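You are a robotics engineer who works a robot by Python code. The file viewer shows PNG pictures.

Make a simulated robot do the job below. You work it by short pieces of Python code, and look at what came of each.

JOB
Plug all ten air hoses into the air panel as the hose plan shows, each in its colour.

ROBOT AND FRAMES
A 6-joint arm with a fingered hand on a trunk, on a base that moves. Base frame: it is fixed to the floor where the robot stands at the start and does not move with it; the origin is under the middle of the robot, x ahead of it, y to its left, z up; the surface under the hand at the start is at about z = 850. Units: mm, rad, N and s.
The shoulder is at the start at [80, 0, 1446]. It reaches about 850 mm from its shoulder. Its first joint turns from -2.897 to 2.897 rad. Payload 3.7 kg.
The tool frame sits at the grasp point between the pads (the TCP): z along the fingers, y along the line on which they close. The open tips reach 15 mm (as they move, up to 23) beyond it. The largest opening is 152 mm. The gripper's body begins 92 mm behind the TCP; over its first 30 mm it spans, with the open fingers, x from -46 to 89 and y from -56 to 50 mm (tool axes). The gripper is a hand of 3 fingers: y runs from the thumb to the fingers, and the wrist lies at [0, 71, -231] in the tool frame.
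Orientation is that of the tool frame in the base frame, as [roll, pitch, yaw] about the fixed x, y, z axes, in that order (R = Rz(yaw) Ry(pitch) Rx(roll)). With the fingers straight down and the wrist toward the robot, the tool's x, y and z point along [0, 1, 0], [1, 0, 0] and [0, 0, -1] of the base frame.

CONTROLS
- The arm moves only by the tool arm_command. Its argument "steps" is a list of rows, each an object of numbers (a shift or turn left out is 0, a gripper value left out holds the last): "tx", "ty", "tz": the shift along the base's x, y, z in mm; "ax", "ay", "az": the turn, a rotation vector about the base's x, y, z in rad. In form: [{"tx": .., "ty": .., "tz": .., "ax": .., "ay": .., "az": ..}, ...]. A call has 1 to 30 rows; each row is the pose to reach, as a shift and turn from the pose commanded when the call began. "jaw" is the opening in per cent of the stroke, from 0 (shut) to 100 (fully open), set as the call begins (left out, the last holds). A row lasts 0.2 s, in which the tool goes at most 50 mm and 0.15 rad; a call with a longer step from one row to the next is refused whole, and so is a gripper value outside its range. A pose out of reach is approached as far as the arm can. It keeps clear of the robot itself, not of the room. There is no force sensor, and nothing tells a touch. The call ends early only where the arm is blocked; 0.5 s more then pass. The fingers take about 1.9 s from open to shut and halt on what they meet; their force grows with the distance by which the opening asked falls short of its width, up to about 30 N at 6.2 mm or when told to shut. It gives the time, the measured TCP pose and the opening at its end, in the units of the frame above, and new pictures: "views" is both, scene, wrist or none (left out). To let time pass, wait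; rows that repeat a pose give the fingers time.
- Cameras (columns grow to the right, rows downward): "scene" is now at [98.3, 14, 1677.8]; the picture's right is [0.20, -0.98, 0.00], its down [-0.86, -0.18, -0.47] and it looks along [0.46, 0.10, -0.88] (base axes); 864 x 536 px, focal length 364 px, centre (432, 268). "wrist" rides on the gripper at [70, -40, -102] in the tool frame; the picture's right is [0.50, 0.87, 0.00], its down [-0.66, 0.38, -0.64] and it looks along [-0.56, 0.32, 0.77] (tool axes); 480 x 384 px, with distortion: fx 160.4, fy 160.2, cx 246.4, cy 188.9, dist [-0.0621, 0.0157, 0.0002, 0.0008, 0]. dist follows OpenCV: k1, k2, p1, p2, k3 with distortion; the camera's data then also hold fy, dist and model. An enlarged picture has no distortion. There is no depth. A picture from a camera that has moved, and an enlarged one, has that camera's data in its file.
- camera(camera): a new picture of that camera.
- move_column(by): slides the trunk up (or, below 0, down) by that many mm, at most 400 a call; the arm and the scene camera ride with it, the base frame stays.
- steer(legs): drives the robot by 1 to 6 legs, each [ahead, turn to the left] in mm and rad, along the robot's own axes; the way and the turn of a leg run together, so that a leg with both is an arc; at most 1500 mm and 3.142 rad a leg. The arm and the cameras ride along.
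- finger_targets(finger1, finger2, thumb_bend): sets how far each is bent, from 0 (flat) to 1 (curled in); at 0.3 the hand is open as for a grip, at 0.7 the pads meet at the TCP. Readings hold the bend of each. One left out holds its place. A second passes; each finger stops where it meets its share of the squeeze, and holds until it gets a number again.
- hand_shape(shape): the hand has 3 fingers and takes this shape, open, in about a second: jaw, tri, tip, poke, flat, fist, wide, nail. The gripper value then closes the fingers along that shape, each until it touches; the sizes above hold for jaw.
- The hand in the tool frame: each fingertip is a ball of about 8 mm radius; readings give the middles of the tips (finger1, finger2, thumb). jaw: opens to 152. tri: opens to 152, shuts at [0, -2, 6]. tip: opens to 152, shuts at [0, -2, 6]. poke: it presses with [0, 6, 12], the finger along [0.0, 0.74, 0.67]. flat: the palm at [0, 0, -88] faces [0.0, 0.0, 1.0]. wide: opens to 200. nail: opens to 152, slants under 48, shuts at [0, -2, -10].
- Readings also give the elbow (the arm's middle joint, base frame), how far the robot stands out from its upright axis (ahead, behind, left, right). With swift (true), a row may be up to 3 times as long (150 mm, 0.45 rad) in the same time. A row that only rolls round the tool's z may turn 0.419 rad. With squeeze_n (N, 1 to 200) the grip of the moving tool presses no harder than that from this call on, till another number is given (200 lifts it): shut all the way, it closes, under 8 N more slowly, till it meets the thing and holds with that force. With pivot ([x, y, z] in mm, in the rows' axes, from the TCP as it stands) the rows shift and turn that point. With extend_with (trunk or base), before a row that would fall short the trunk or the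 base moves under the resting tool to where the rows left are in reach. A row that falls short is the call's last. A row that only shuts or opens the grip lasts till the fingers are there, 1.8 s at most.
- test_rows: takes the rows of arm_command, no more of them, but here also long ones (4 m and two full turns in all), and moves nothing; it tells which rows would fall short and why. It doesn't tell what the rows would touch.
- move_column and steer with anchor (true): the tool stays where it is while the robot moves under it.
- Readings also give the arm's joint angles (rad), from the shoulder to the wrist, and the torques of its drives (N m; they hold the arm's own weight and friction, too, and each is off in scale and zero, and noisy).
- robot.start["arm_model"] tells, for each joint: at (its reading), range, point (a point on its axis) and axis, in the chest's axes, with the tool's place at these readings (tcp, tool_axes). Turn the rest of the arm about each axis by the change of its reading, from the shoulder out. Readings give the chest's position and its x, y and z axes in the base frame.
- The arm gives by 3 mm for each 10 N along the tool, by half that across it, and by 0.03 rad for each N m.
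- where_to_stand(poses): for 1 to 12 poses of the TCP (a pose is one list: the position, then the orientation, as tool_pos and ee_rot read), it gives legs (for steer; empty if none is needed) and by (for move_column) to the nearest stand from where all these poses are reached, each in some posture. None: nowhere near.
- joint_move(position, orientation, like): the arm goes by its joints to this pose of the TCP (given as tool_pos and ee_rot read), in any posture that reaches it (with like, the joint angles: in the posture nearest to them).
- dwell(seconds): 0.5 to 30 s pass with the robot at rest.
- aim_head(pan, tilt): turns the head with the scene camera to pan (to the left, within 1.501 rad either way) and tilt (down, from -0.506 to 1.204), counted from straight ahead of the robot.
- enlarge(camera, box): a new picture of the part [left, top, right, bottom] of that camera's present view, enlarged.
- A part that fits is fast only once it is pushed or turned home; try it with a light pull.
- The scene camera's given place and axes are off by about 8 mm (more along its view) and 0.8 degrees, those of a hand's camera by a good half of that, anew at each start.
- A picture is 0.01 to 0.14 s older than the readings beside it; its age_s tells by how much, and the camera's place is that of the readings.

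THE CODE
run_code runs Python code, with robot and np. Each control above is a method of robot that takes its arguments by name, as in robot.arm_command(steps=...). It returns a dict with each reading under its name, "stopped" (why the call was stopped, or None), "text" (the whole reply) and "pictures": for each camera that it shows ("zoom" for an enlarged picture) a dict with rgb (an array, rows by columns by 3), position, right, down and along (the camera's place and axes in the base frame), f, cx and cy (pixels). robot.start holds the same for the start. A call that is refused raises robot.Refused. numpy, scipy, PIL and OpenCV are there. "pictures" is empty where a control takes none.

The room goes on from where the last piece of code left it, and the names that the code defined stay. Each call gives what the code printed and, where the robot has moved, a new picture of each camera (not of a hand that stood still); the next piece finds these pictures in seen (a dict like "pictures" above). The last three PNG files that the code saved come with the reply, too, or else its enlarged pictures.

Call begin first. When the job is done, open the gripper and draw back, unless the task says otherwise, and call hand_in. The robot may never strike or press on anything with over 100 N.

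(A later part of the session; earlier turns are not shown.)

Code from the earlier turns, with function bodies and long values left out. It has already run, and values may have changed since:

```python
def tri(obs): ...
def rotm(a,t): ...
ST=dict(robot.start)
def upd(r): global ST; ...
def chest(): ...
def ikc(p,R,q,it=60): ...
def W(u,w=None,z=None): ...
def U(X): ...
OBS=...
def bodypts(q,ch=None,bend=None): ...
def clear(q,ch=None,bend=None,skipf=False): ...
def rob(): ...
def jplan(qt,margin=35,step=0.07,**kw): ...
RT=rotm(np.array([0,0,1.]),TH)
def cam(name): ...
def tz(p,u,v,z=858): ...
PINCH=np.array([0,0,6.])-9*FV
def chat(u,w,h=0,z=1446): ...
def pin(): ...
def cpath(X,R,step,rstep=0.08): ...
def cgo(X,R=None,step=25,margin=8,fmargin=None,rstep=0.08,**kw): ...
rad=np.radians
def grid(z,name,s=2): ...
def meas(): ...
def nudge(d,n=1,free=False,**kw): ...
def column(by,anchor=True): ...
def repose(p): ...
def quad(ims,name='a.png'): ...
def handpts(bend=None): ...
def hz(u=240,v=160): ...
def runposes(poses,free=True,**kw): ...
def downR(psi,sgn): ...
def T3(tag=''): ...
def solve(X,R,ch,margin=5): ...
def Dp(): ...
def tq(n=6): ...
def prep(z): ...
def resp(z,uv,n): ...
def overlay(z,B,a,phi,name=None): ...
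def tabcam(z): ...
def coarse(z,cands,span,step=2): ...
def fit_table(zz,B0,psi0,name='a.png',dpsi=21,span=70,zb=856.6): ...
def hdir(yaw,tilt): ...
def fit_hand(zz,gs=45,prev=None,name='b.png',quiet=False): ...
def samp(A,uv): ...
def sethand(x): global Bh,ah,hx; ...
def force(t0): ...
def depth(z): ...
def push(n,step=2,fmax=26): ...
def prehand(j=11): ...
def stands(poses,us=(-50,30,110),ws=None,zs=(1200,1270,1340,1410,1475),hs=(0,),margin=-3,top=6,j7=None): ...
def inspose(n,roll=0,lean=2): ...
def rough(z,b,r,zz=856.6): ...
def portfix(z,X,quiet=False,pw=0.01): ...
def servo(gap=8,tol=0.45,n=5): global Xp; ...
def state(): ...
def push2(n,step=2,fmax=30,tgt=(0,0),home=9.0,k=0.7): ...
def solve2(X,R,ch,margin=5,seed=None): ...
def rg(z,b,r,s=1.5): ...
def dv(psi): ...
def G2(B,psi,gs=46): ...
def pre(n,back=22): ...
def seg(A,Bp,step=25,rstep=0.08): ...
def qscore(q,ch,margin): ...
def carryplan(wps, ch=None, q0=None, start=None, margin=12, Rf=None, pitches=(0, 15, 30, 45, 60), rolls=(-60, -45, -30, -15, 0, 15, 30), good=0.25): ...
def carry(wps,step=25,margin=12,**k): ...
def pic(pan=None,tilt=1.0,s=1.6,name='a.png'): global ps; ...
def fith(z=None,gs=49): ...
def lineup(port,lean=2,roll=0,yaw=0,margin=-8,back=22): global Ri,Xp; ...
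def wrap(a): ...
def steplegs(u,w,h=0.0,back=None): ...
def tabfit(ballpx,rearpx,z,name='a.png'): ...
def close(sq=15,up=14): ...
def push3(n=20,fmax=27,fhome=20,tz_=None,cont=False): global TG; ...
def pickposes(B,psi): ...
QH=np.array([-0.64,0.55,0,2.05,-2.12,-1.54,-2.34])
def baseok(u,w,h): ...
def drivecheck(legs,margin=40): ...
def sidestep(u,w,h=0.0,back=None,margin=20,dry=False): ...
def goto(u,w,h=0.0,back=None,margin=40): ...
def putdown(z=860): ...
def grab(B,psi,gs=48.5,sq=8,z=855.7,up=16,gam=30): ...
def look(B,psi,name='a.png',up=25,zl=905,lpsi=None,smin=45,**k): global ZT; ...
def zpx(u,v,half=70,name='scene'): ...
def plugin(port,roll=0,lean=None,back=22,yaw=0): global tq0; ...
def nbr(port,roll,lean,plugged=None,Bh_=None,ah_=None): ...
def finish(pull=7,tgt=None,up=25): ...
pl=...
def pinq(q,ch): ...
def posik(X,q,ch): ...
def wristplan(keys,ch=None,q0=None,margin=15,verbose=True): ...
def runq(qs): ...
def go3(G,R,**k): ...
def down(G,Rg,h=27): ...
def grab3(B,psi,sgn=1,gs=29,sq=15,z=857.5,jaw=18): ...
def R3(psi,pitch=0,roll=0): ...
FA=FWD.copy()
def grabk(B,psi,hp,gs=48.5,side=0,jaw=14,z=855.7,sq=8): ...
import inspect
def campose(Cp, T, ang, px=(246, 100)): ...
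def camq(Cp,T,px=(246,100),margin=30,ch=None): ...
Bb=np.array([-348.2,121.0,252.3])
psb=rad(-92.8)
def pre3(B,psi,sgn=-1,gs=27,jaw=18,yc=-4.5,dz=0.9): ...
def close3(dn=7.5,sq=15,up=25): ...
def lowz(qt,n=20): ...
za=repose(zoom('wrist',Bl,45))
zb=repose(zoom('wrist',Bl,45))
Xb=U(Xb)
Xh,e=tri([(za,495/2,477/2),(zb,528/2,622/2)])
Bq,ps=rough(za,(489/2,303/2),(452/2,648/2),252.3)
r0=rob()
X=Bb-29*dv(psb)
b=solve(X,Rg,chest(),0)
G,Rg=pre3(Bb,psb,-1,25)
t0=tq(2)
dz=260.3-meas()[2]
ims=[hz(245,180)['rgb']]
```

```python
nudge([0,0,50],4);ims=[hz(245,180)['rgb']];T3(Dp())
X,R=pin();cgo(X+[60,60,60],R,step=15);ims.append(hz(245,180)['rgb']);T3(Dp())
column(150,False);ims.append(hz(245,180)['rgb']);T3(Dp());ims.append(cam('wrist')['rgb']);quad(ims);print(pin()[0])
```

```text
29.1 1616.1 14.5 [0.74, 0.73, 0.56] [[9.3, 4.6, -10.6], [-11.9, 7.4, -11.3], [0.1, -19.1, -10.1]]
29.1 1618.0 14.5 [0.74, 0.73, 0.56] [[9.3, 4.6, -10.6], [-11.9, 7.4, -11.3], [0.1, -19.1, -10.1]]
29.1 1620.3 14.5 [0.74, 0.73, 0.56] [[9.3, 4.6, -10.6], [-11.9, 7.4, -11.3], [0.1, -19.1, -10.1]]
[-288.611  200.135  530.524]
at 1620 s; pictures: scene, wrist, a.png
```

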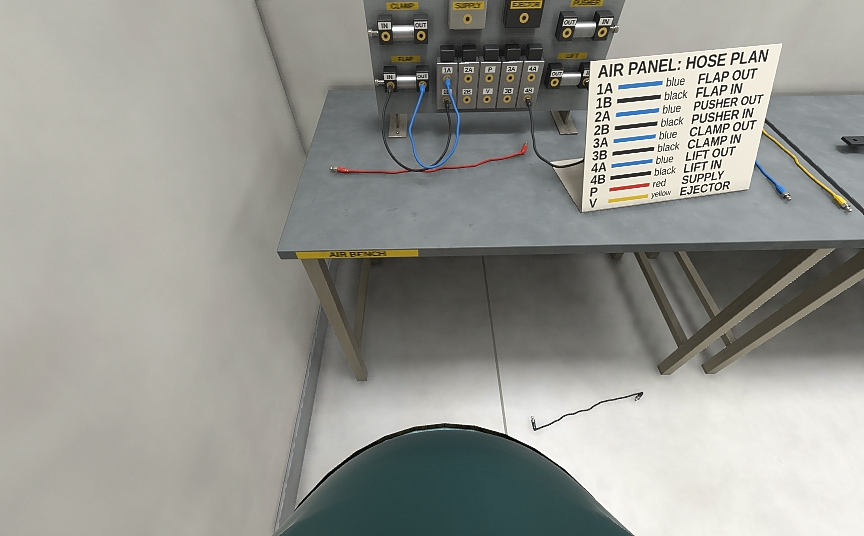

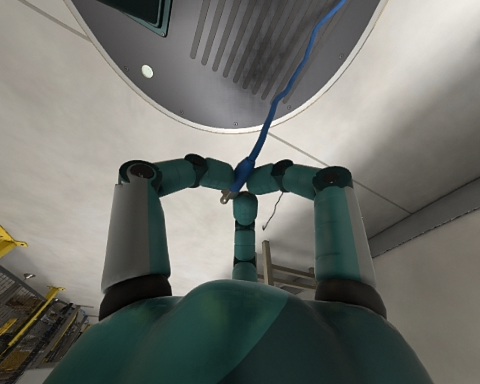

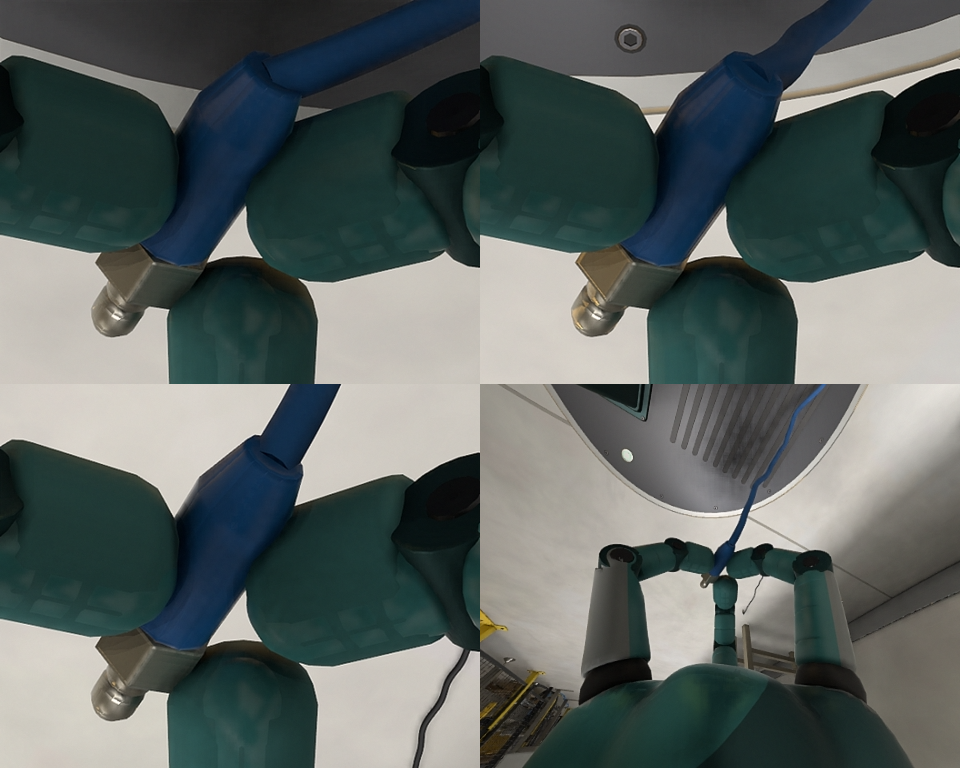

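```python
column(290,False);print(ST['chest position'],pin()[0].round());ims=[hz(245,180)['rgb'],cam('wrist')['rgb']];quad(ims,'b.png')
pic(0.0,0.7,name=None);zs=zpx(450,285,230);grid(zs,'a.png',1.5);print(zs['rgb'].shape)
X,R=pinq(QH,chest());print(X.round(),(R@FA).round(2),(R@[-1,0,0]).round(2),R[:,2].round(2),rob())
```

```text
[-471.9, 279.4, 1467.1] [-288.  199.  819.]
(536, 864, 3)
[  41.  365. 1389.] [0.71 0.   0.7 ] [0.92 0.25 0.3 ] [ 0.35 -0.86 -0.36] [-407.623  363.577   -0.005]
at 1626 s; pictures: scene, wrist, b.png, a.png
```

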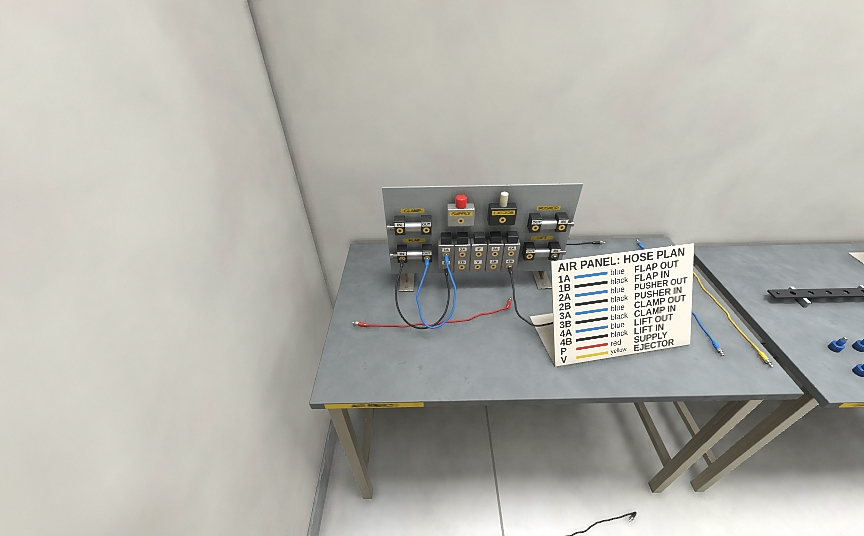

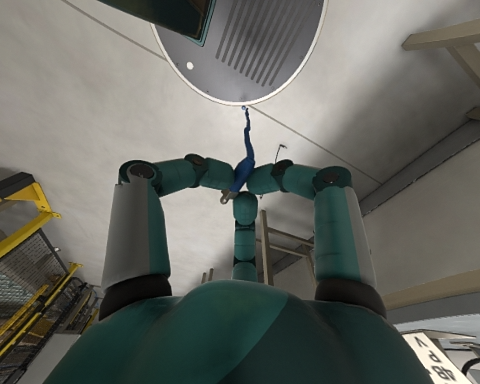

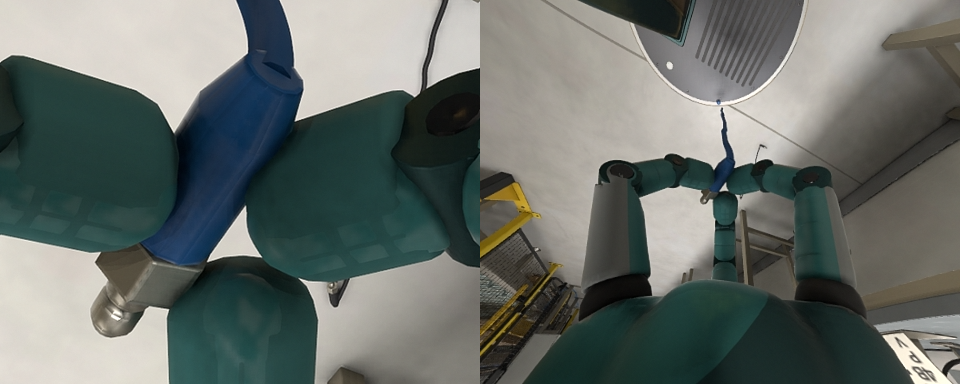

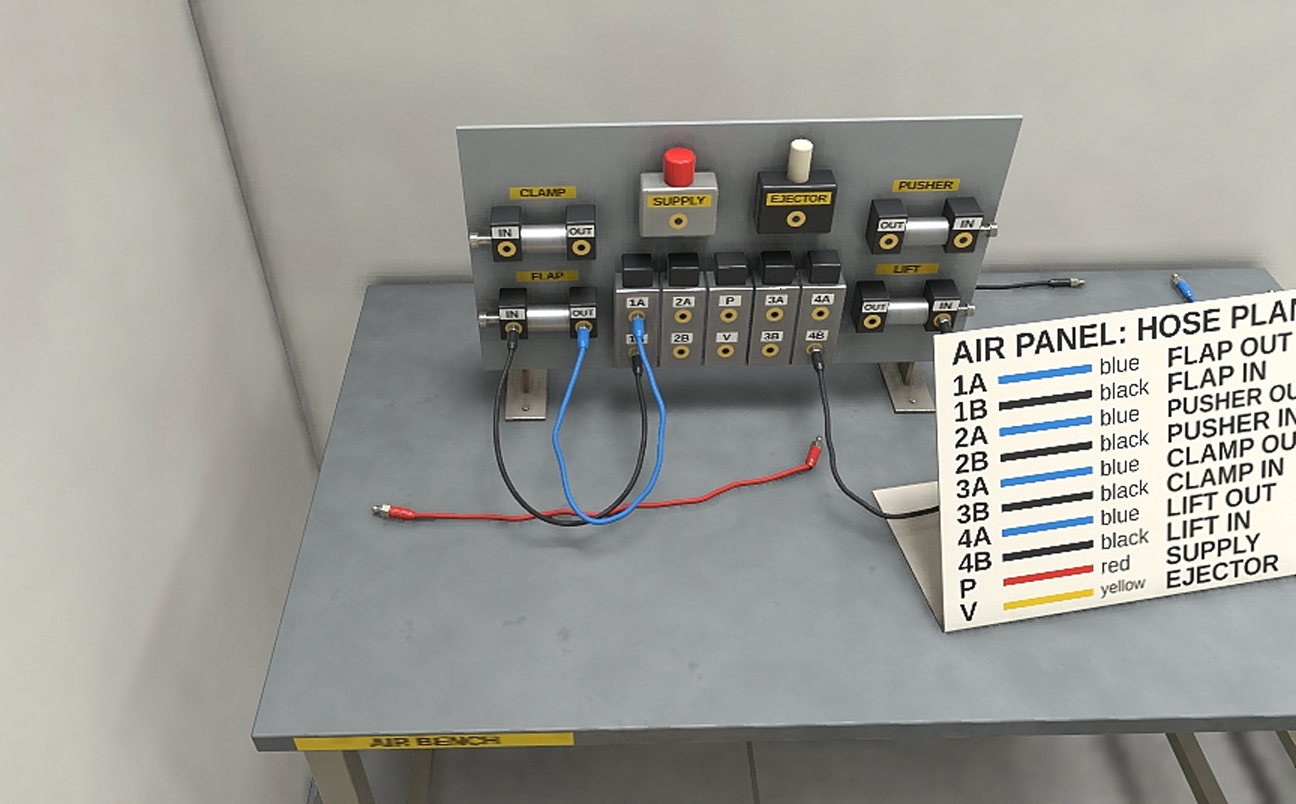

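```python
def R3m(psi,pitch=0,roll=0):
    psi,pitch,roll=rad(psi),rad(pitch),rad(roll);d=dv(psi);l=np.array([-d[1],d[0],0]);return rotm(l,-pitch)@rotm(d,roll)@downR(psi,-1)
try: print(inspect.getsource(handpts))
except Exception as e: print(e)
r0=rob()
pl=carryplan([((r0[0]+280,r0[1]-120,900),-40,None,None),((r0[0]+400,r0[1],1100),0,None,None),((r0[0]+450,r0[1]+100,1420),15,None,None)],Rf=R3m)
for w in pl: print([np.round(x,2) if not isinstance(x,np.ndarray) or x.ndim==1 else '' for x in w])
```

```text
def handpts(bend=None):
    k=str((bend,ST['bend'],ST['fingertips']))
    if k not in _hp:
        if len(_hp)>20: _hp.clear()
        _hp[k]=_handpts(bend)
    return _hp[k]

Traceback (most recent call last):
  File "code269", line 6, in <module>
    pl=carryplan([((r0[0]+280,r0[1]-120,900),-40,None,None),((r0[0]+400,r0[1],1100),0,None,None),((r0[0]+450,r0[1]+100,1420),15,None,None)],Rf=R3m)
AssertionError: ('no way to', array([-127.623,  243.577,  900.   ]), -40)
at 1626 s; pictures: none, as the robot has not moved
```

```python
print(ST['joint angles'],pin()[0].round(),(pin()[1]@[-1,0,0]).round(2))
FWD=np.array([-1.,0,0])
def scanq(X,ch,psis,pitches,rolls,Rf=R3m,top=8,margin=20,seed=np.array([0,0.6,0,2.0,-1.2,-1.5,-2.0])):
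    out=[]
    for ps_ in psis:
        for pt in pitches:
            for ro in rolls:
                R=Rf(ps_,pt,ro);c,C=ch;p=C.T@(W(np.array(X,float)-R@PINCH)-c);s=seed.copy();s[0]=-np.arctan2(p[1],p[0]-80)
                q,e=ikc(p,C.T@RT@R,s,40)
                if e<0.5:
                    m=qscore(q,ch,margin)
                    if m>0.05: out.append((round(m,2),ps_,pt,ro,q.round(2),R[:,2].round(2)))
    out.sort(key=lambda a:-a[0]+0.3*a[5][2])
    for o in out[:top]: print(o)
    return out
ch=chat(-60,340,0,1470)
o=scanq((310,630,1410),ch,(-60,-30,0,30,60),(30,45,60,75),(-45,-20,0,20))
```

```text
[0.955, -0.25, 0.0, 1.62, -0.548, -1.81, -0.913] [-288.  199.  819.] [-0.06 -1.    0.  ]
(0.31, 60, 30, -45, array([-1.34,  0.77,  0.  ,  2.15, -1.8 , -1.7 , -2.4 ]), array([ 0.79, -0.05, -0.61]))
(0.32, 60, 45, -45, array([-1.36,  0.7 ,  0.  ,  2.23, -1.8 , -1.68, -2.15]), array([ 0.86,  0.08, -0.5 ]))
(0.27, 60, 60, -45, array([-1.37,  0.61,  0.  ,  2.29, -1.8 , -1.67, -1.86]), array([ 0.92,  0.18, -0.35]))
(0.25, 60, 75, -45, array([-1.38,  0.52,  0.  ,  2.32, -1.8 , -1.67, -1.54]), array([ 0.95,  0.24, -0.18]))
(0.21, 30, 75, -20, array([-1.38,  0.61,  0.  ,  2.24, -1.87, -1.79, -1.52]), array([ 0.96,  0.16, -0.24]))
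(0.12, 30, 60, -20, array([-1.34,  0.76,  0.  ,  2.19, -1.87, -1.89, -1.84]), array([ 0.88,  0.11, -0.47]))
(0.16, 0, 75, 20, array([-1.35,  0.61,  0.  ,  2.41, -1.68, -1.83, -1.53]), array([ 0.91,  0.34, -0.24]))
(0.07, 0, 75, 0, array([-1.37,  0.69,  0.  ,  2.08, -1.98, -1.94, -1.4 ]), array([ 0.97,  0.  , -0.26]))
at 1626 s; pictures: none, as the robot has not moved
```

```python
ch=chat(-60,340,0,1470)
qA=o[1][4];XA=np.array([310,630,1410.]);RA=R3m(60,45,-45)
wps=[((305,625,1370),55,None,None),((305,520,1310),35,None,None),((312,380,1210),10,None,None),((322,240,1060),-20,None,None),((330,160,930),-50,None,None),((380,150,885),-60,0,0),((450,178,865),-58,0,0)]
pl=carryplan(wps,ch=ch,q0=qA,start=(XA,RA),Rf=R3m,margin=5,good=0.15)
for w in pl: print([np.round(x,2) if not isinstance(x,np.ndarray) or x.ndim==1 else '' for x in w])
r0=rob();X,R=pin()
cgo([r0[0]+330,r0[1]-160,900],R3m(-60),step=20);print(ST['joint angles']);grid(hz(245,180),'a.png',1.5)
```

```text
Traceback (most recent call last):
  File "code271", line 4, in <module>
    pl=carryplan(wps,ch=ch,q0=qA,start=(XA,RA),Rf=R3m,margin=5,good=0.15)
AssertionError: ('no way to', array([ 322.,  240., 1060.]), -20)
at 1626 s; pictures: none, as the robot has not moved
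```

```python
for st in ((-60,340),(-120,340),(-120,280)):
    ch=chat(*st,0,1470);print(st)
    bf=solve(np.array([335,160,900.]),R3m(-70),ch,5);bg=solve(np.array([450,178,858.]),R3m(-58),ch,-5);print(bf,bg)
    o=scanq(XA,ch,(30,45,60,75),(15,30,45,60),(-60,-45,-20),top=2)
    if bf and o:
        wa,wf=o[0][4][4:],bf[1][4:]
        try: qs=wristplan([(X_,wa+(wf-wa)*s) for X_,s in (((305,625,1370),0.05),((305,520,1310),0.2),((312,380,1210),0.4),((322,240,1060),0.7),((335,160,900),1))],ch=ch,q0=o[0][4],margin=5)
        except AssertionError as e: print(e)
```

```text
(-60, 340)
None None
(0.43, 60, 15, -60, array([-1.36,  0.71,  0.  ,  1.97, -1.96, -1.57, -2.44]), array([ 0.81, -0.32, -0.48]))
(0.4, 60, 30, -60, array([-1.37,  0.68,  0.  ,  2.01, -2.  , -1.61, -2.2 ]), array([ 0.87, -0.22, -0.43]))
(-120, 340)
(0.07850464379199562, array([ 0.325,  0.581,  0.   ,  0.801, -0.442, -1.929, -0.713]), 82.7) None
(0.48, 60, 15, -60, array([-1.22,  0.74,  0.  ,  1.89, -1.84, -1.53, -2.38]), array([ 0.81, -0.32, -0.48]))
(0.45, 60, 30, -60, array([-1.22,  0.71,  0.  ,  1.94, -1.87, -1.56, -2.13]), array([ 0.87, -0.22, -0.43]))
[ 305.  625. 1370.] [-1.22  0.63  0.    1.99 -1.77 -1.55 -2.3 ] plug psi 63 elev 19 toolz [ 0.8 -0.2 -0.5] m 0.46
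[ 305.  520. 1310.] [-1.06  0.29  0.    2.44 -1.56 -1.61 -2.05] plug psi 59 elev 40 toolz [ 0.9 -0.  -0.5] m 0.12
('clear', array([ 312.,  380., 1210.]), np.float64(0.2857142857142857), (212.8, 'wallL', 9), np.False_, array([-0.97,  0.18,  0.  ,  2.52, -1.48, -1.63, -1.95]))
(-120, 280)
None None
(0.58, 75, 15, -60, array([-1.26,  0.73,  0.  ,  1.91, -1.65, -1.42, -2.37]), array([ 0.87, -0.1 , -0.48]))
(0.55, 75, 30, -60, array([-1.26,  0.7 ,  0.  ,  1.95, -1.68, -1.46, -2.12]), array([ 0.9 ,  0.02, -0.43]))
at 1626 s; pictures: none, as the robot has not moved
```

```python
Bt=np.array([462,158,856.6]);pst=rad(-55)
rel=[(Bt-25*dv(pst)+[0,0,3],R3m(-55)),(np.array([345,150,900.]),R3m(-55))]
o1=stands(pickposes(Bt,pst)+[inspose('4A',-10)],us=(-100,-40,20,80),ws=(200,260,320,380,440),zs=(1340,1410,1475))
print();o2=stands(rel,us=(-100,-40,20,80),ws=(200,260,320,380,440),zs=(1340,1410,1475),top=12)
```

```text
(0.43, -40, 320, 0, 1475, array([ 0.13,  0.47,  0.  ,  0.82, -0.66, -1.54, -1.16]))
(0.33, -40, 260, 0, 1475, array([-0.01,  0.45,  0.  ,  0.85, -0.62, -1.63, -1.06]))
(np.float64(0.32), -40, 380, 0, 1475, array([ 0.27,  0.53,  0.  ,  0.7 , -0.7 , -1.42, -1.23]))
(0.3, -40, 380, 0, 1410, array([ 0.27,  0.44,  0.  ,  1.12, -0.69, -1.67, -1.44]))
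(0.3, 20, 320, 0, 1475, array([ 0.15,  0.23,  0.  ,  1.19, -0.67, -1.64, -1.26]))
(0.29, -100, 260, 0, 1410, array([-0.01,  0.63,  0.  ,  0.78, -0.63, -1.72, -1.12]))

(0.02, 20, 320, 0, 1475, array([ 0.23,  0.42,  0.  ,  0.91, -0.51, -1.81, -0.84]))
at 1626 s; pictures: none, as the robot has not moved
```

```python
ch=chat(-40,330,0,1475);sd=np.array([0,0.5,0,0.9,-0.6,-1.7,-1.0])
Xr=Bt-25*dv(pst)+[0,0,5]
for X_ in (Xr,(345,150,900),(335,200,1000),(325,300,1130),(315,430,1250)):
    print(X_);o=scanq(X_,ch,(-55,) if X_[2]<950 else (-50,-20,10,40),(-15,0,15,30,45),(-60,-45,-30,-15,0,15),top=4,margin=-5,seed=sd)
```

```text
[447.661 178.479 861.6  ]
(np.float64(0.66), -55, 45, 15, array([ 0.02,  0.16,  0.  ,  1.06, -0.91, -1.32, -0.15]), array([ 0.6 , -0.41, -0.68]))
(0.59, -55, 30, 15, array([ 0.12,  0.21,  0.  ,  1.16, -0.68, -1.42, -0.49]), array([ 0.49, -0.25, -0.84]))
(0.47, -55, 15, 15, array([ 0.23,  0.32,  0.  ,  1.09, -0.49, -1.53, -0.73]), array([ 0.36, -0.06, -0.93]))
(0.41, -55, 0, 15, array([ 0.32,  0.5 ,  0.  ,  0.83, -0.35, -1.59, -0.89]), array([ 0.21,  0.15, -0.97]))
(345, 150, 900)
(np.float64(0.39), -55, 30, 15, array([ 0.28, -0.11,  0.  ,  1.69, -0.66, -1.49, -0.75]), array([ 0.49, -0.25, -0.84]))
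(0.33, -55, 15, 15, array([ 0.4 ,  0.01,  0.  ,  1.65, -0.51, -1.68, -1.  ]), array([ 0.36, -0.06, -0.93]))
(0.34, -55, 45, 0, array([ 0.02, -0.04,  0.  ,  1.43, -0.96, -1.67, -0.29]), array([ 0.41, -0.58, -0.71]))
(0.26, -55, 30, 0, array([ 0.14,  0.02,  0.  ,  1.5 , -0.82, -1.75, -0.62]), array([ 0.29, -0.41, -0.87]))
(335, 200, 1000)
(0.43, 10, 15, 15, array([ 0.51, -0.06,  0.  ,  2.12, -0.18, -1.58, -2.24]), array([ 0.2 ,  0.3 , -0.93]))
(0.37, 10, 0, -15, array([ 0.02, -0.07,  0.  ,  2.01, -0.94, -1.63, -1.98]), array([ 0.04, -0.25, -0.97]))
(0.36, 40, 0, 0, array([ 0.31, -0.08,  0.  ,  2.13, -0.35, -1.44, -2.64]), array([ 0.,  0., -1.]))
(0.38, 10, 0, -30, array([-0.16, -0.11,  0.  ,  1.89, -1.23, -1.63, -1.78]), array([ 0.09, -0.49, -0.87]))
(325, 300, 1130)
(0.3, 40, -15, -45, array([-0.71, -0.17,  0.  ,  2.26, -1.51, -1.64, -2.35]), array([ 0.31, -0.66, -0.68]))
(0.21, 40, -15, -30, array([-0.56, -0.05,  0.  ,  2.35, -1.29, -1.76, -2.56]), array([ 0.15, -0.53, -0.84]))
(0.09, 40, 0, -30, array([-0.54, -0.16,  0.  ,  2.48, -1.21, -1.69, -2.32]), array([ 0.32, -0.38, -0.87]))
(0.07, 40, -15, -15, array([-0.39,  0.08,  0.  ,  2.38, -1.09, -1.94, -2.72]), array([-0.03, -0.36, -0.93]))
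(315, 430, 1250)
(0.28, 40, -15, -60, array([-1.12,  0.17,  0.  ,  2.14, -1.96, -1.73, -2.64]), array([ 0.46, -0.75, -0.48]))
(0.25, 40, 0, -60, array([-1.14,  0.14,  0.  ,  2.18, -2.01, -1.76, -2.41]), array([ 0.56, -0.66, -0.5 ]))
(0.16, 40, 0, -45, array([-1.08,  0.25,  0.  ,  2.32, -1.85, -1.85, -2.59]), array([ 0.45, -0.54, -0.71]))
(0.16, 40, 15, -45, array([-1.12,  0.18,  0.  ,  2.4 , -1.87, -1.85, -2.34]), array([ 0.59, -0.42, -0.68]))
at 1626 s; pictures: none, as the robot has not moved
```

```python
res={}
for st in ((-180,340,1470),(-180,340,1400),(-240,340,1400)):
    ch=chat(st[0],st[1],0,st[2]);print(st)
    o=scanq(XA,ch,(30,45,60),(15,30,45,60),(-60,-45,-20),top=1)
    f=scanq((345,160,900),ch,(-55,-40),(0,15,30),(0,15),top=1,margin=5,seed=sd)
    if o and f:
        wa,wf=o[0][4][4:],f[0][4][4:]
        try: qs=wristplan([(X_,wa+(wf-wa)*s) for X_,s in (((305,625,1370),0.03),((305,520,1310),0.12),((312,380,1210),0.3),((322,250,1060),0.6),((345,160,900),1))],ch=ch,q0=o[0][4],margin=5);res[st]=(o[0],f[0],qs)
        except AssertionError as e: print(e)
```

```text
(-180, 340, 1470)
(0.53, 60, 15, -60, array([-1.09,  0.78,  0.  ,  1.78, -1.74, -1.48, -2.29]), array([ 0.81, -0.32, -0.48]))
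(0.7, -40, 30, 15, array([ 0.25,  0.23,  0.  ,  1.29, -0.64, -1.31, -0.9 ]), array([ 0.54, -0.11, -0.84]))
[ 305.  625. 1370.] [-1.09  0.68  0.    1.83 -1.71 -1.47 -2.25] plug psi 62 elev 14 toolz [ 0.8 -0.3 -0.5] m 0.53
[ 305.  520. 1310.] [-0.94  0.38  0.    2.16 -1.61 -1.46 -2.12] plug psi 59 elev 23 toolz [ 0.8 -0.3 -0.5] m 0.41
[ 312.  380. 1210.] [-0.6   0.07  0.    2.26 -1.41 -1.43 -1.87] plug psi 46 elev 27 toolz [ 0.8 -0.3 -0.6] m 0.3
[ 322.  250. 1060.] [-0.13 -0.01  0.    1.98 -1.08 -1.38 -1.46] plug psi 16 elev 34 toolz [ 0.6 -0.3 -0.8] m 0.32
[345. 160. 900.] [ 0.25  0.24  0.    1.29 -0.64 -1.31 -0.9 ] plug psi -40 elev 30 toolz [ 0.5 -0.1 -0.8] m 0.64
(-180, 340, 1400)
(0.55, 60, 15, -60, array([-1.09,  0.95,  0.  ,  1.76, -1.72, -1.45, -2.44]), array([ 0.81, -0.32, -0.48]))
(0.48, -40, 30, 15, array([ 0.25,  0.22,  0.  ,  1.57, -0.62, -1.53, -1.06]), array([ 0.54, -0.11, -0.84]))
[ 305.  625. 1370.] [-1.09  0.83  0.    1.86 -1.69 -1.45 -2.4 ] plug psi 62 elev 16 toolz [ 0.8 -0.3 -0.5] m 0.55
[ 305.  520. 1310.] [-0.94  0.54  0.    2.23 -1.59 -1.46 -2.27] plug psi 59 elev 28 toolz [ 0.9 -0.2 -0.5] m 0.33
[ 312.  380. 1210.] [-0.6   0.2   0.    2.4  -1.39 -1.47 -2.03] plug psi 46 elev 34 toolz [ 0.8 -0.3 -0.5] m 0.16
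[ 322.  250. 1060.] [-0.14  0.05  0.    2.17 -1.06 -1.5  -1.61] plug psi 14 elev 37 toolz [ 0.6 -0.3 -0.7] m 0.17
[345. 160. 900.] [ 0.24  0.23  0.    1.57 -0.62 -1.53 -1.06] plug psi -40 elev 30 toolz [ 0.5 -0.1 -0.8] m 0.45
(-240, 340, 1400)
(0.59, 60, 15, -60, array([-0.97,  1.  ,  0.  ,  1.61, -1.63, -1.41, -2.33]), array([ 0.81, -0.32, -0.48]))
(0.54, -40, 30, 15, array([ 0.21,  0.41,  0.  ,  1.29, -0.63, -1.47, -0.97]), array([ 0.54, -0.11, -0.84]))
[ 305.  625. 1370.] [-0.97  0.89  0.    1.7  -1.6  -1.41 -2.29] plug psi 62 elev 17 toolz [ 0.8 -0.3 -0.5] m 0.6
[ 305.  520. 1310.] [-0.82  0.61  0.    2.05 -1.51 -1.42 -2.17] plug psi 57 elev 28 toolz [ 0.8 -0.2 -0.5] m 0.51
[ 312.  380. 1210.] [-0.5   0.32  0.    2.2  -1.33 -1.43 -1.92] plug psi 44 elev 36 toolz [ 0.8 -0.3 -0.5] m 0.37
[ 322.  250. 1060.] [-0.1   0.19  0.    1.97 -1.03 -1.45 -1.51] plug psi 12 elev 40 toolz [ 0.7 -0.2 -0.7] m 0.37
[345. 160. 900.] [ 0.21  0.41  0.    1.29 -0.63 -1.47 -0.97] plug psi -40 elev 30 toolz [ 0.5 -0.1 -0.8] m 0.54
at 1626 s; pictures: none, as the robot has not moved
```

```python
oh,of,qsL=res[(-180,340,1470)]
jplan(qsL[-1],step=0.05);ims=[hz(245,180)['rgb']]
runq(qsL[::-1][1:]+[oh[4]]);ims.append(hz(245,180)['rgb']);quad(ims,'b.png');print(pin()[0].round(),ST['chest position'])
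pic(0.45,0.6,s=1.5)
```

```text
[  79.  653. 1405.] [-471.1, 280.0, 1467.4]
at 1641 s; pictures: scene, wrist, b.png, a.png
```

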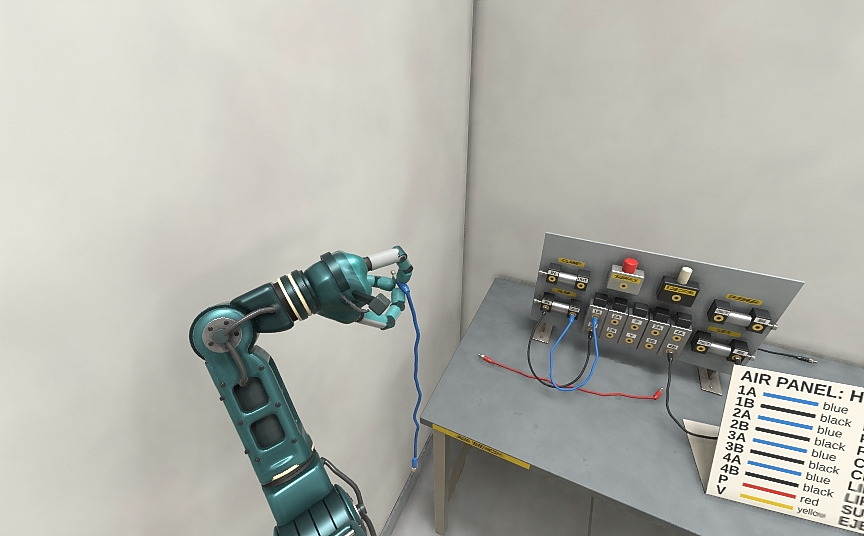

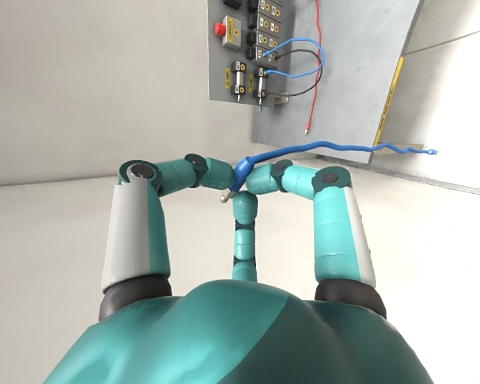

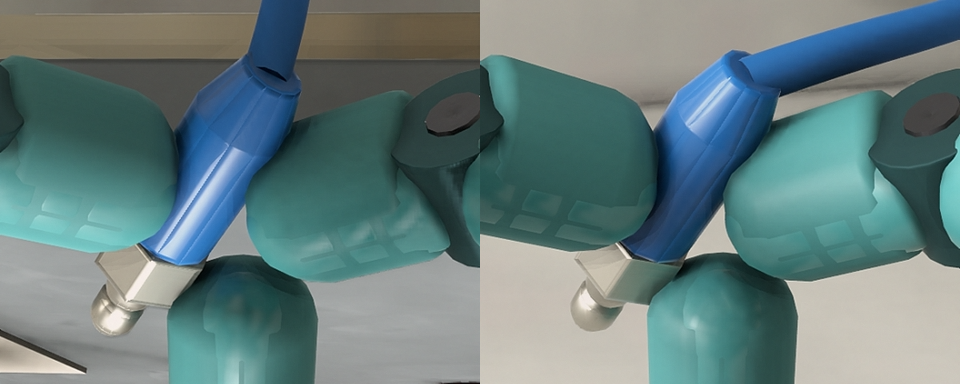

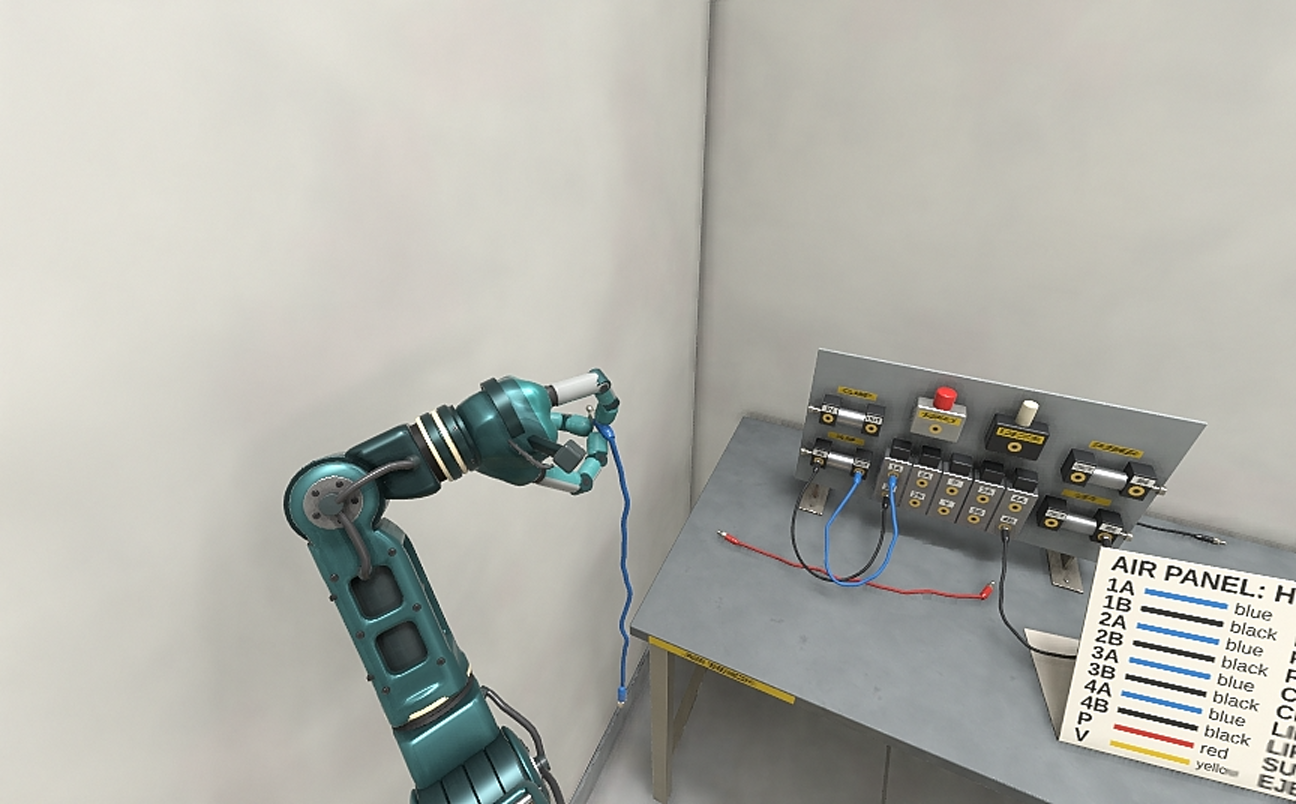

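```python
goto(-180,rob()[1],0);upd(robot.dwell(seconds=2));print(pin()[0].round())
pic(0.45,0.75,s=1.5);pw=repose(cam('wrist'))
```

```text
Traceback (most recent call last):
  File "code277", line 1, in <module>
    goto(-180,rob()[1],0);upd(robot.dwell(seconds=2));print(pin()[0].round())
    ~~~~^^^^^^^^^^^^^^^^^
  File "code181", line 17, in goto
    legs=steplegs(u,w,h,back);drivecheck(legs,margin);r=drive(legs);print('rob',rob().round(2));assert not r['stopped']
                              ~~~~~~~~~~^^^^^^^^^^^^^
  File "code181", line 8, in drivecheck
    assert worst[0]>margin,worst
           ^^^^^^^^^^^^^^^
AssertionError: (-1.5, 'wallL', 9, -362, 363)
at 1641 s; pictures: none, as the robot has not moved
```

```python
q=np.array(ST['joint angles']);print(clear(q),bodypts(q)[9].round())
X,R=pin();runposes(cpath(X+[0,-45,0],R,15));q=np.array(ST['joint angles']);print(clear(q),bodypts(q)[9].round(),pin()[0].round())
pic(0.45,0.75,s=1.5)
```

```text
(-3.1, 'wallL', 9) [-127.  753. 1446.   50.]
(42.1, 'wallL', 9) [-126.  708. 1448.   50.] [  80.  608. 1406.]
at 1646 s; pictures: scene, wrist, a.png
```

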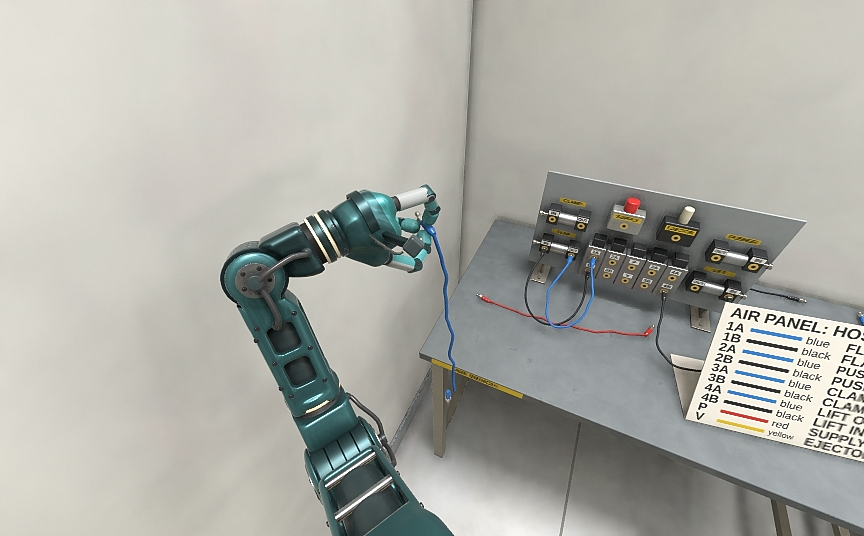

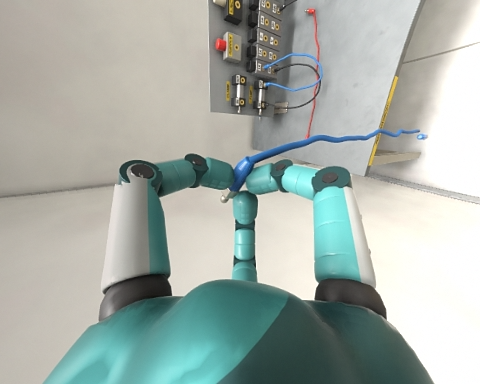

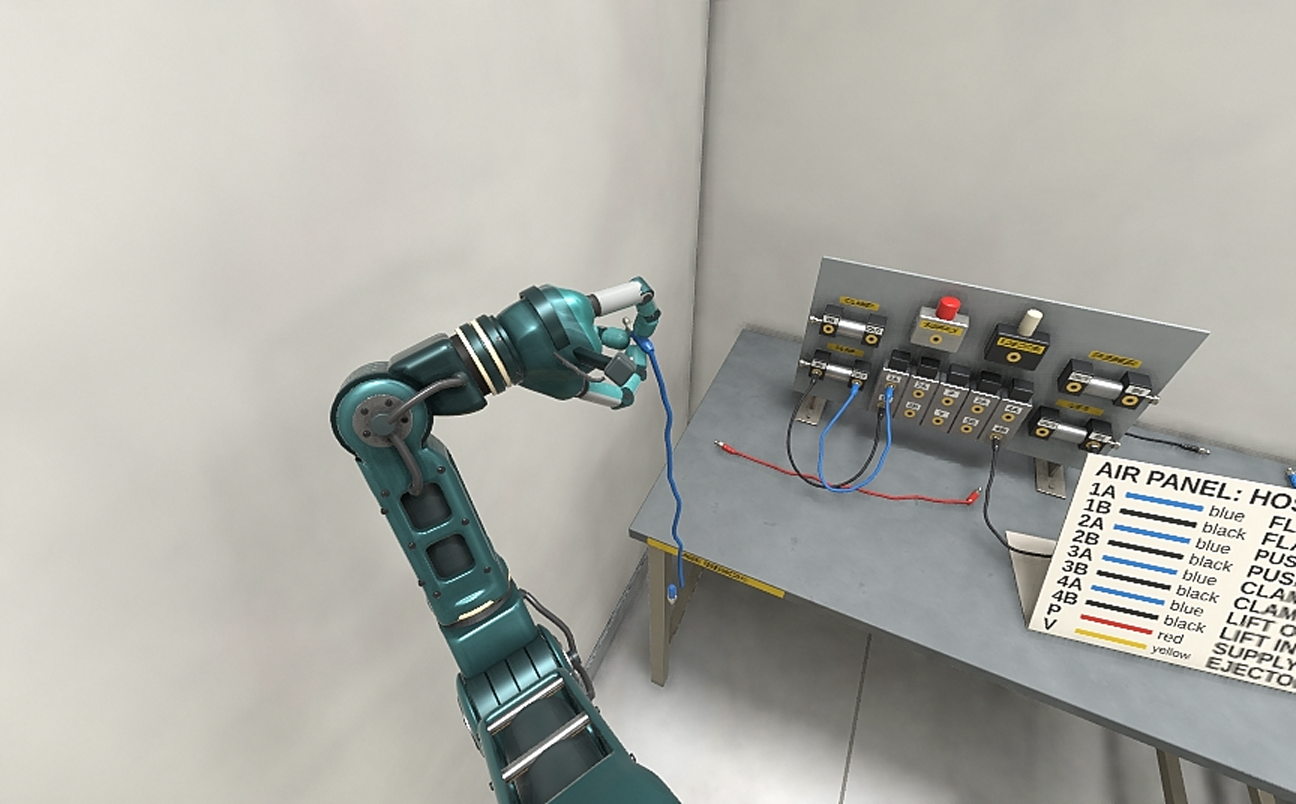

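```python
print('wall',tz(ps,596/1.5,672/1.5,0).round(),tz(ps,647/1.5,580/1.5,0).round())
goto(-180,rob()[1],0,margin=30);print(pin()[0].round())
wa=np.array(ST['joint angles'])[4:];wf=of[4][4:]
qs=wristplan([(X_,wa+(wf-wa)*s) for X_,s in (((312,610,1365),0.03),((312,505,1305),0.12),((316,370,1205),0.3),((324,245,1060),0.6),((345,160,905),1))],margin=15)
n=int(len(qs)*0.3);runq(qs[:n]);print(pin()[0].round());pic(0.3,0.9,s=1.5)
```

```text
wall [198. 842.   0.] [535. 830.   0.]
rob [-189.4   366.37    0.01]
[ 300.  611. 1407.]
[ 312.  610. 1365.] [-1.01  0.63  0.    1.92 -1.65 -1.43 -2.36] plug psi 61 elev 11 toolz [ 0.8 -0.3 -0.5] m 0.57
[ 312.  505. 1305.] [-0.84  0.36  0.    2.19 -1.56 -1.42 -2.22] plug psi 56 elev 18 toolz [ 0.8 -0.3 -0.5] m 0.38
[ 316.  370. 1205.] [-0.49  0.09  0.    2.24 -1.37 -1.4  -1.95] plug psi 43 elev 23 toolz [ 0.7 -0.4 -0.6] m 0.31
[ 324.  245. 1060.] [-0.05  0.04  0.    1.94 -1.06 -1.36 -1.5 ] plug psi 13 elev 32 toolz [ 0.6 -0.3 -0.8] m 0.35
[345. 160. 905.] [ 0.3   0.28  0.    1.25 -0.64 -1.31 -0.9 ] plug psi -43 elev 30 toolz [ 0.5 -0.1 -0.8] m 0.65
[ 312.  466. 1276.]
at 1656 s; pictures: scene, wrist, a.png
```

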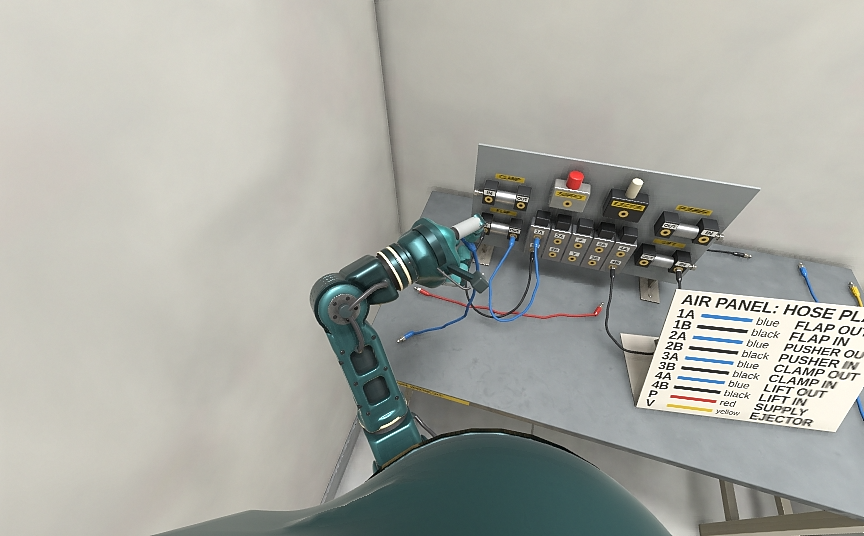

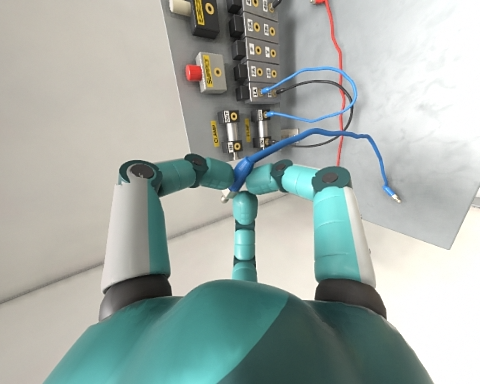

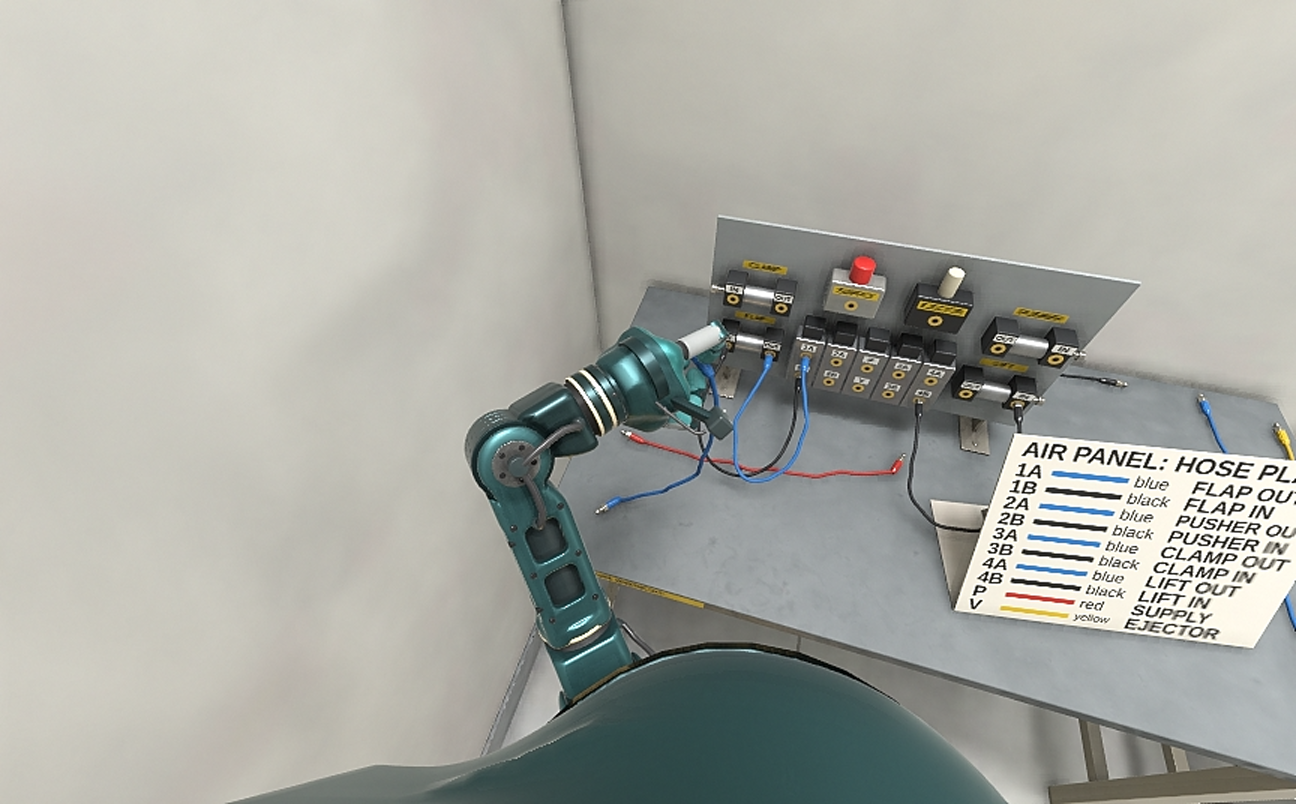

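```python
OBS['wallL']=([-3000,815,0],[3000,2000,3000])
print('far',tz(ps,598/1.5,512/1.5).round())
runq(qs[n:]);print(pin()[0].round());pic(0.0,0.95,s=1.5);grid(hz(245,180),'b.png',1.5)
```

```text
far [300. 607. 858.]
[345. 160. 906.]
at 1663 s; pictures: scene, wrist, a.png, b.png
```

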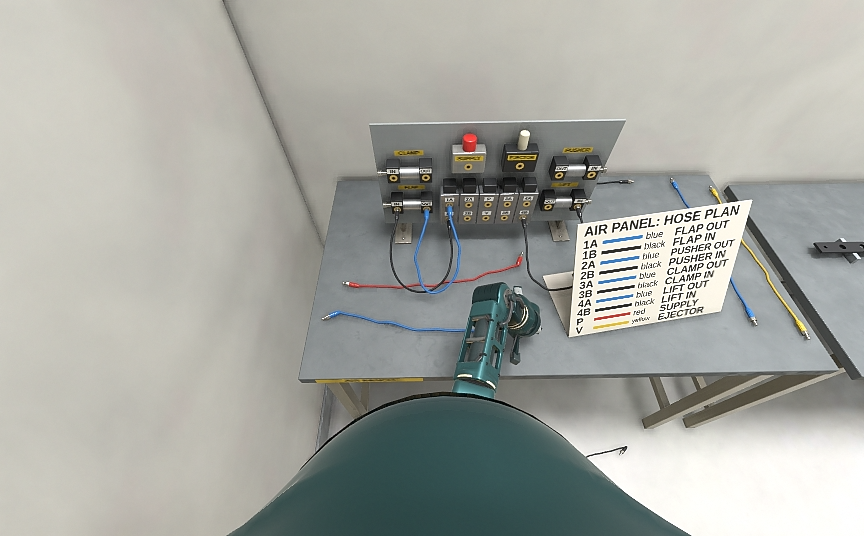

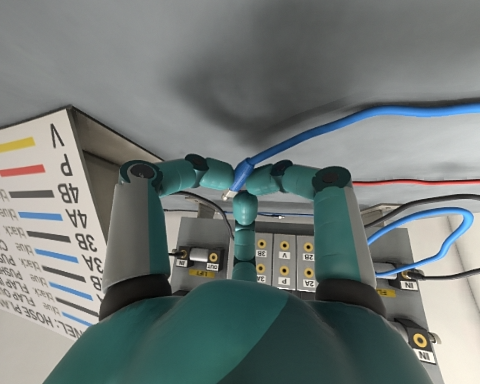

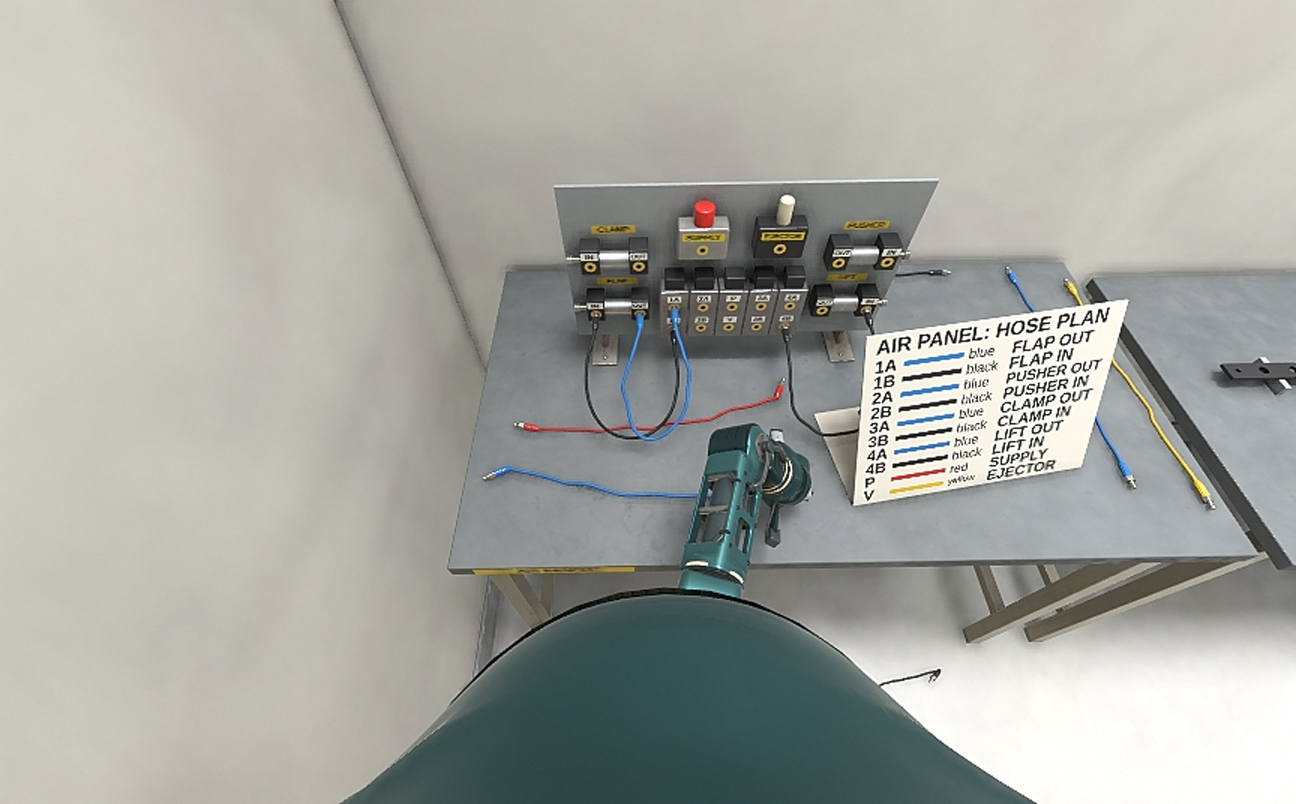

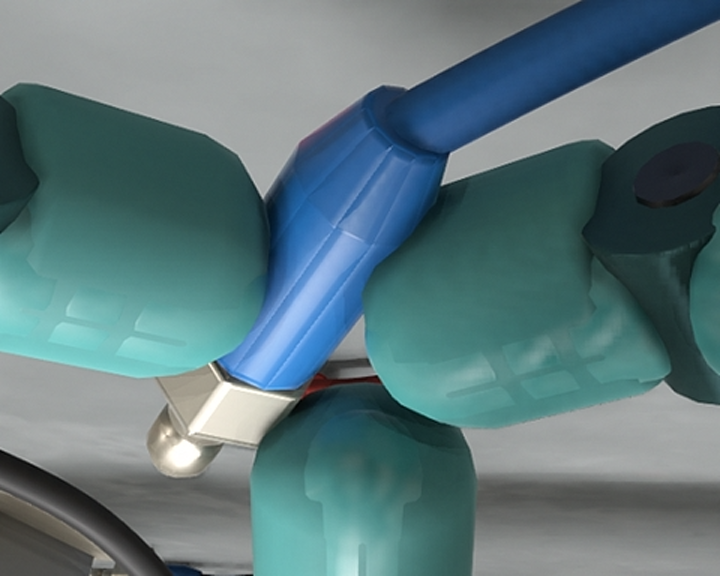

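```python
sidestep(-45,rob()[1],0)
cgo([345,160,890],R3m(-55,8,12),step=15);cgo([400,165,880],R3m(-55,5,12),step=15);cgo([440,172,872],R3m(-55,3,10),step=10,fmargin=0)
print(ST['joint angles']);pw=repose(cam('wrist'));grid(pw,'a.png',2);grid(hz(245,180),'b.png',1.5)
```

```text
rob [-43.21 362.77   0.01] hand [345. 161. 907.] None
[0.367, 0.522, 0.0, 0.841, -0.456, -1.63, -0.923]
at 1672 s; pictures: scene, wrist, a.png, b.png
```

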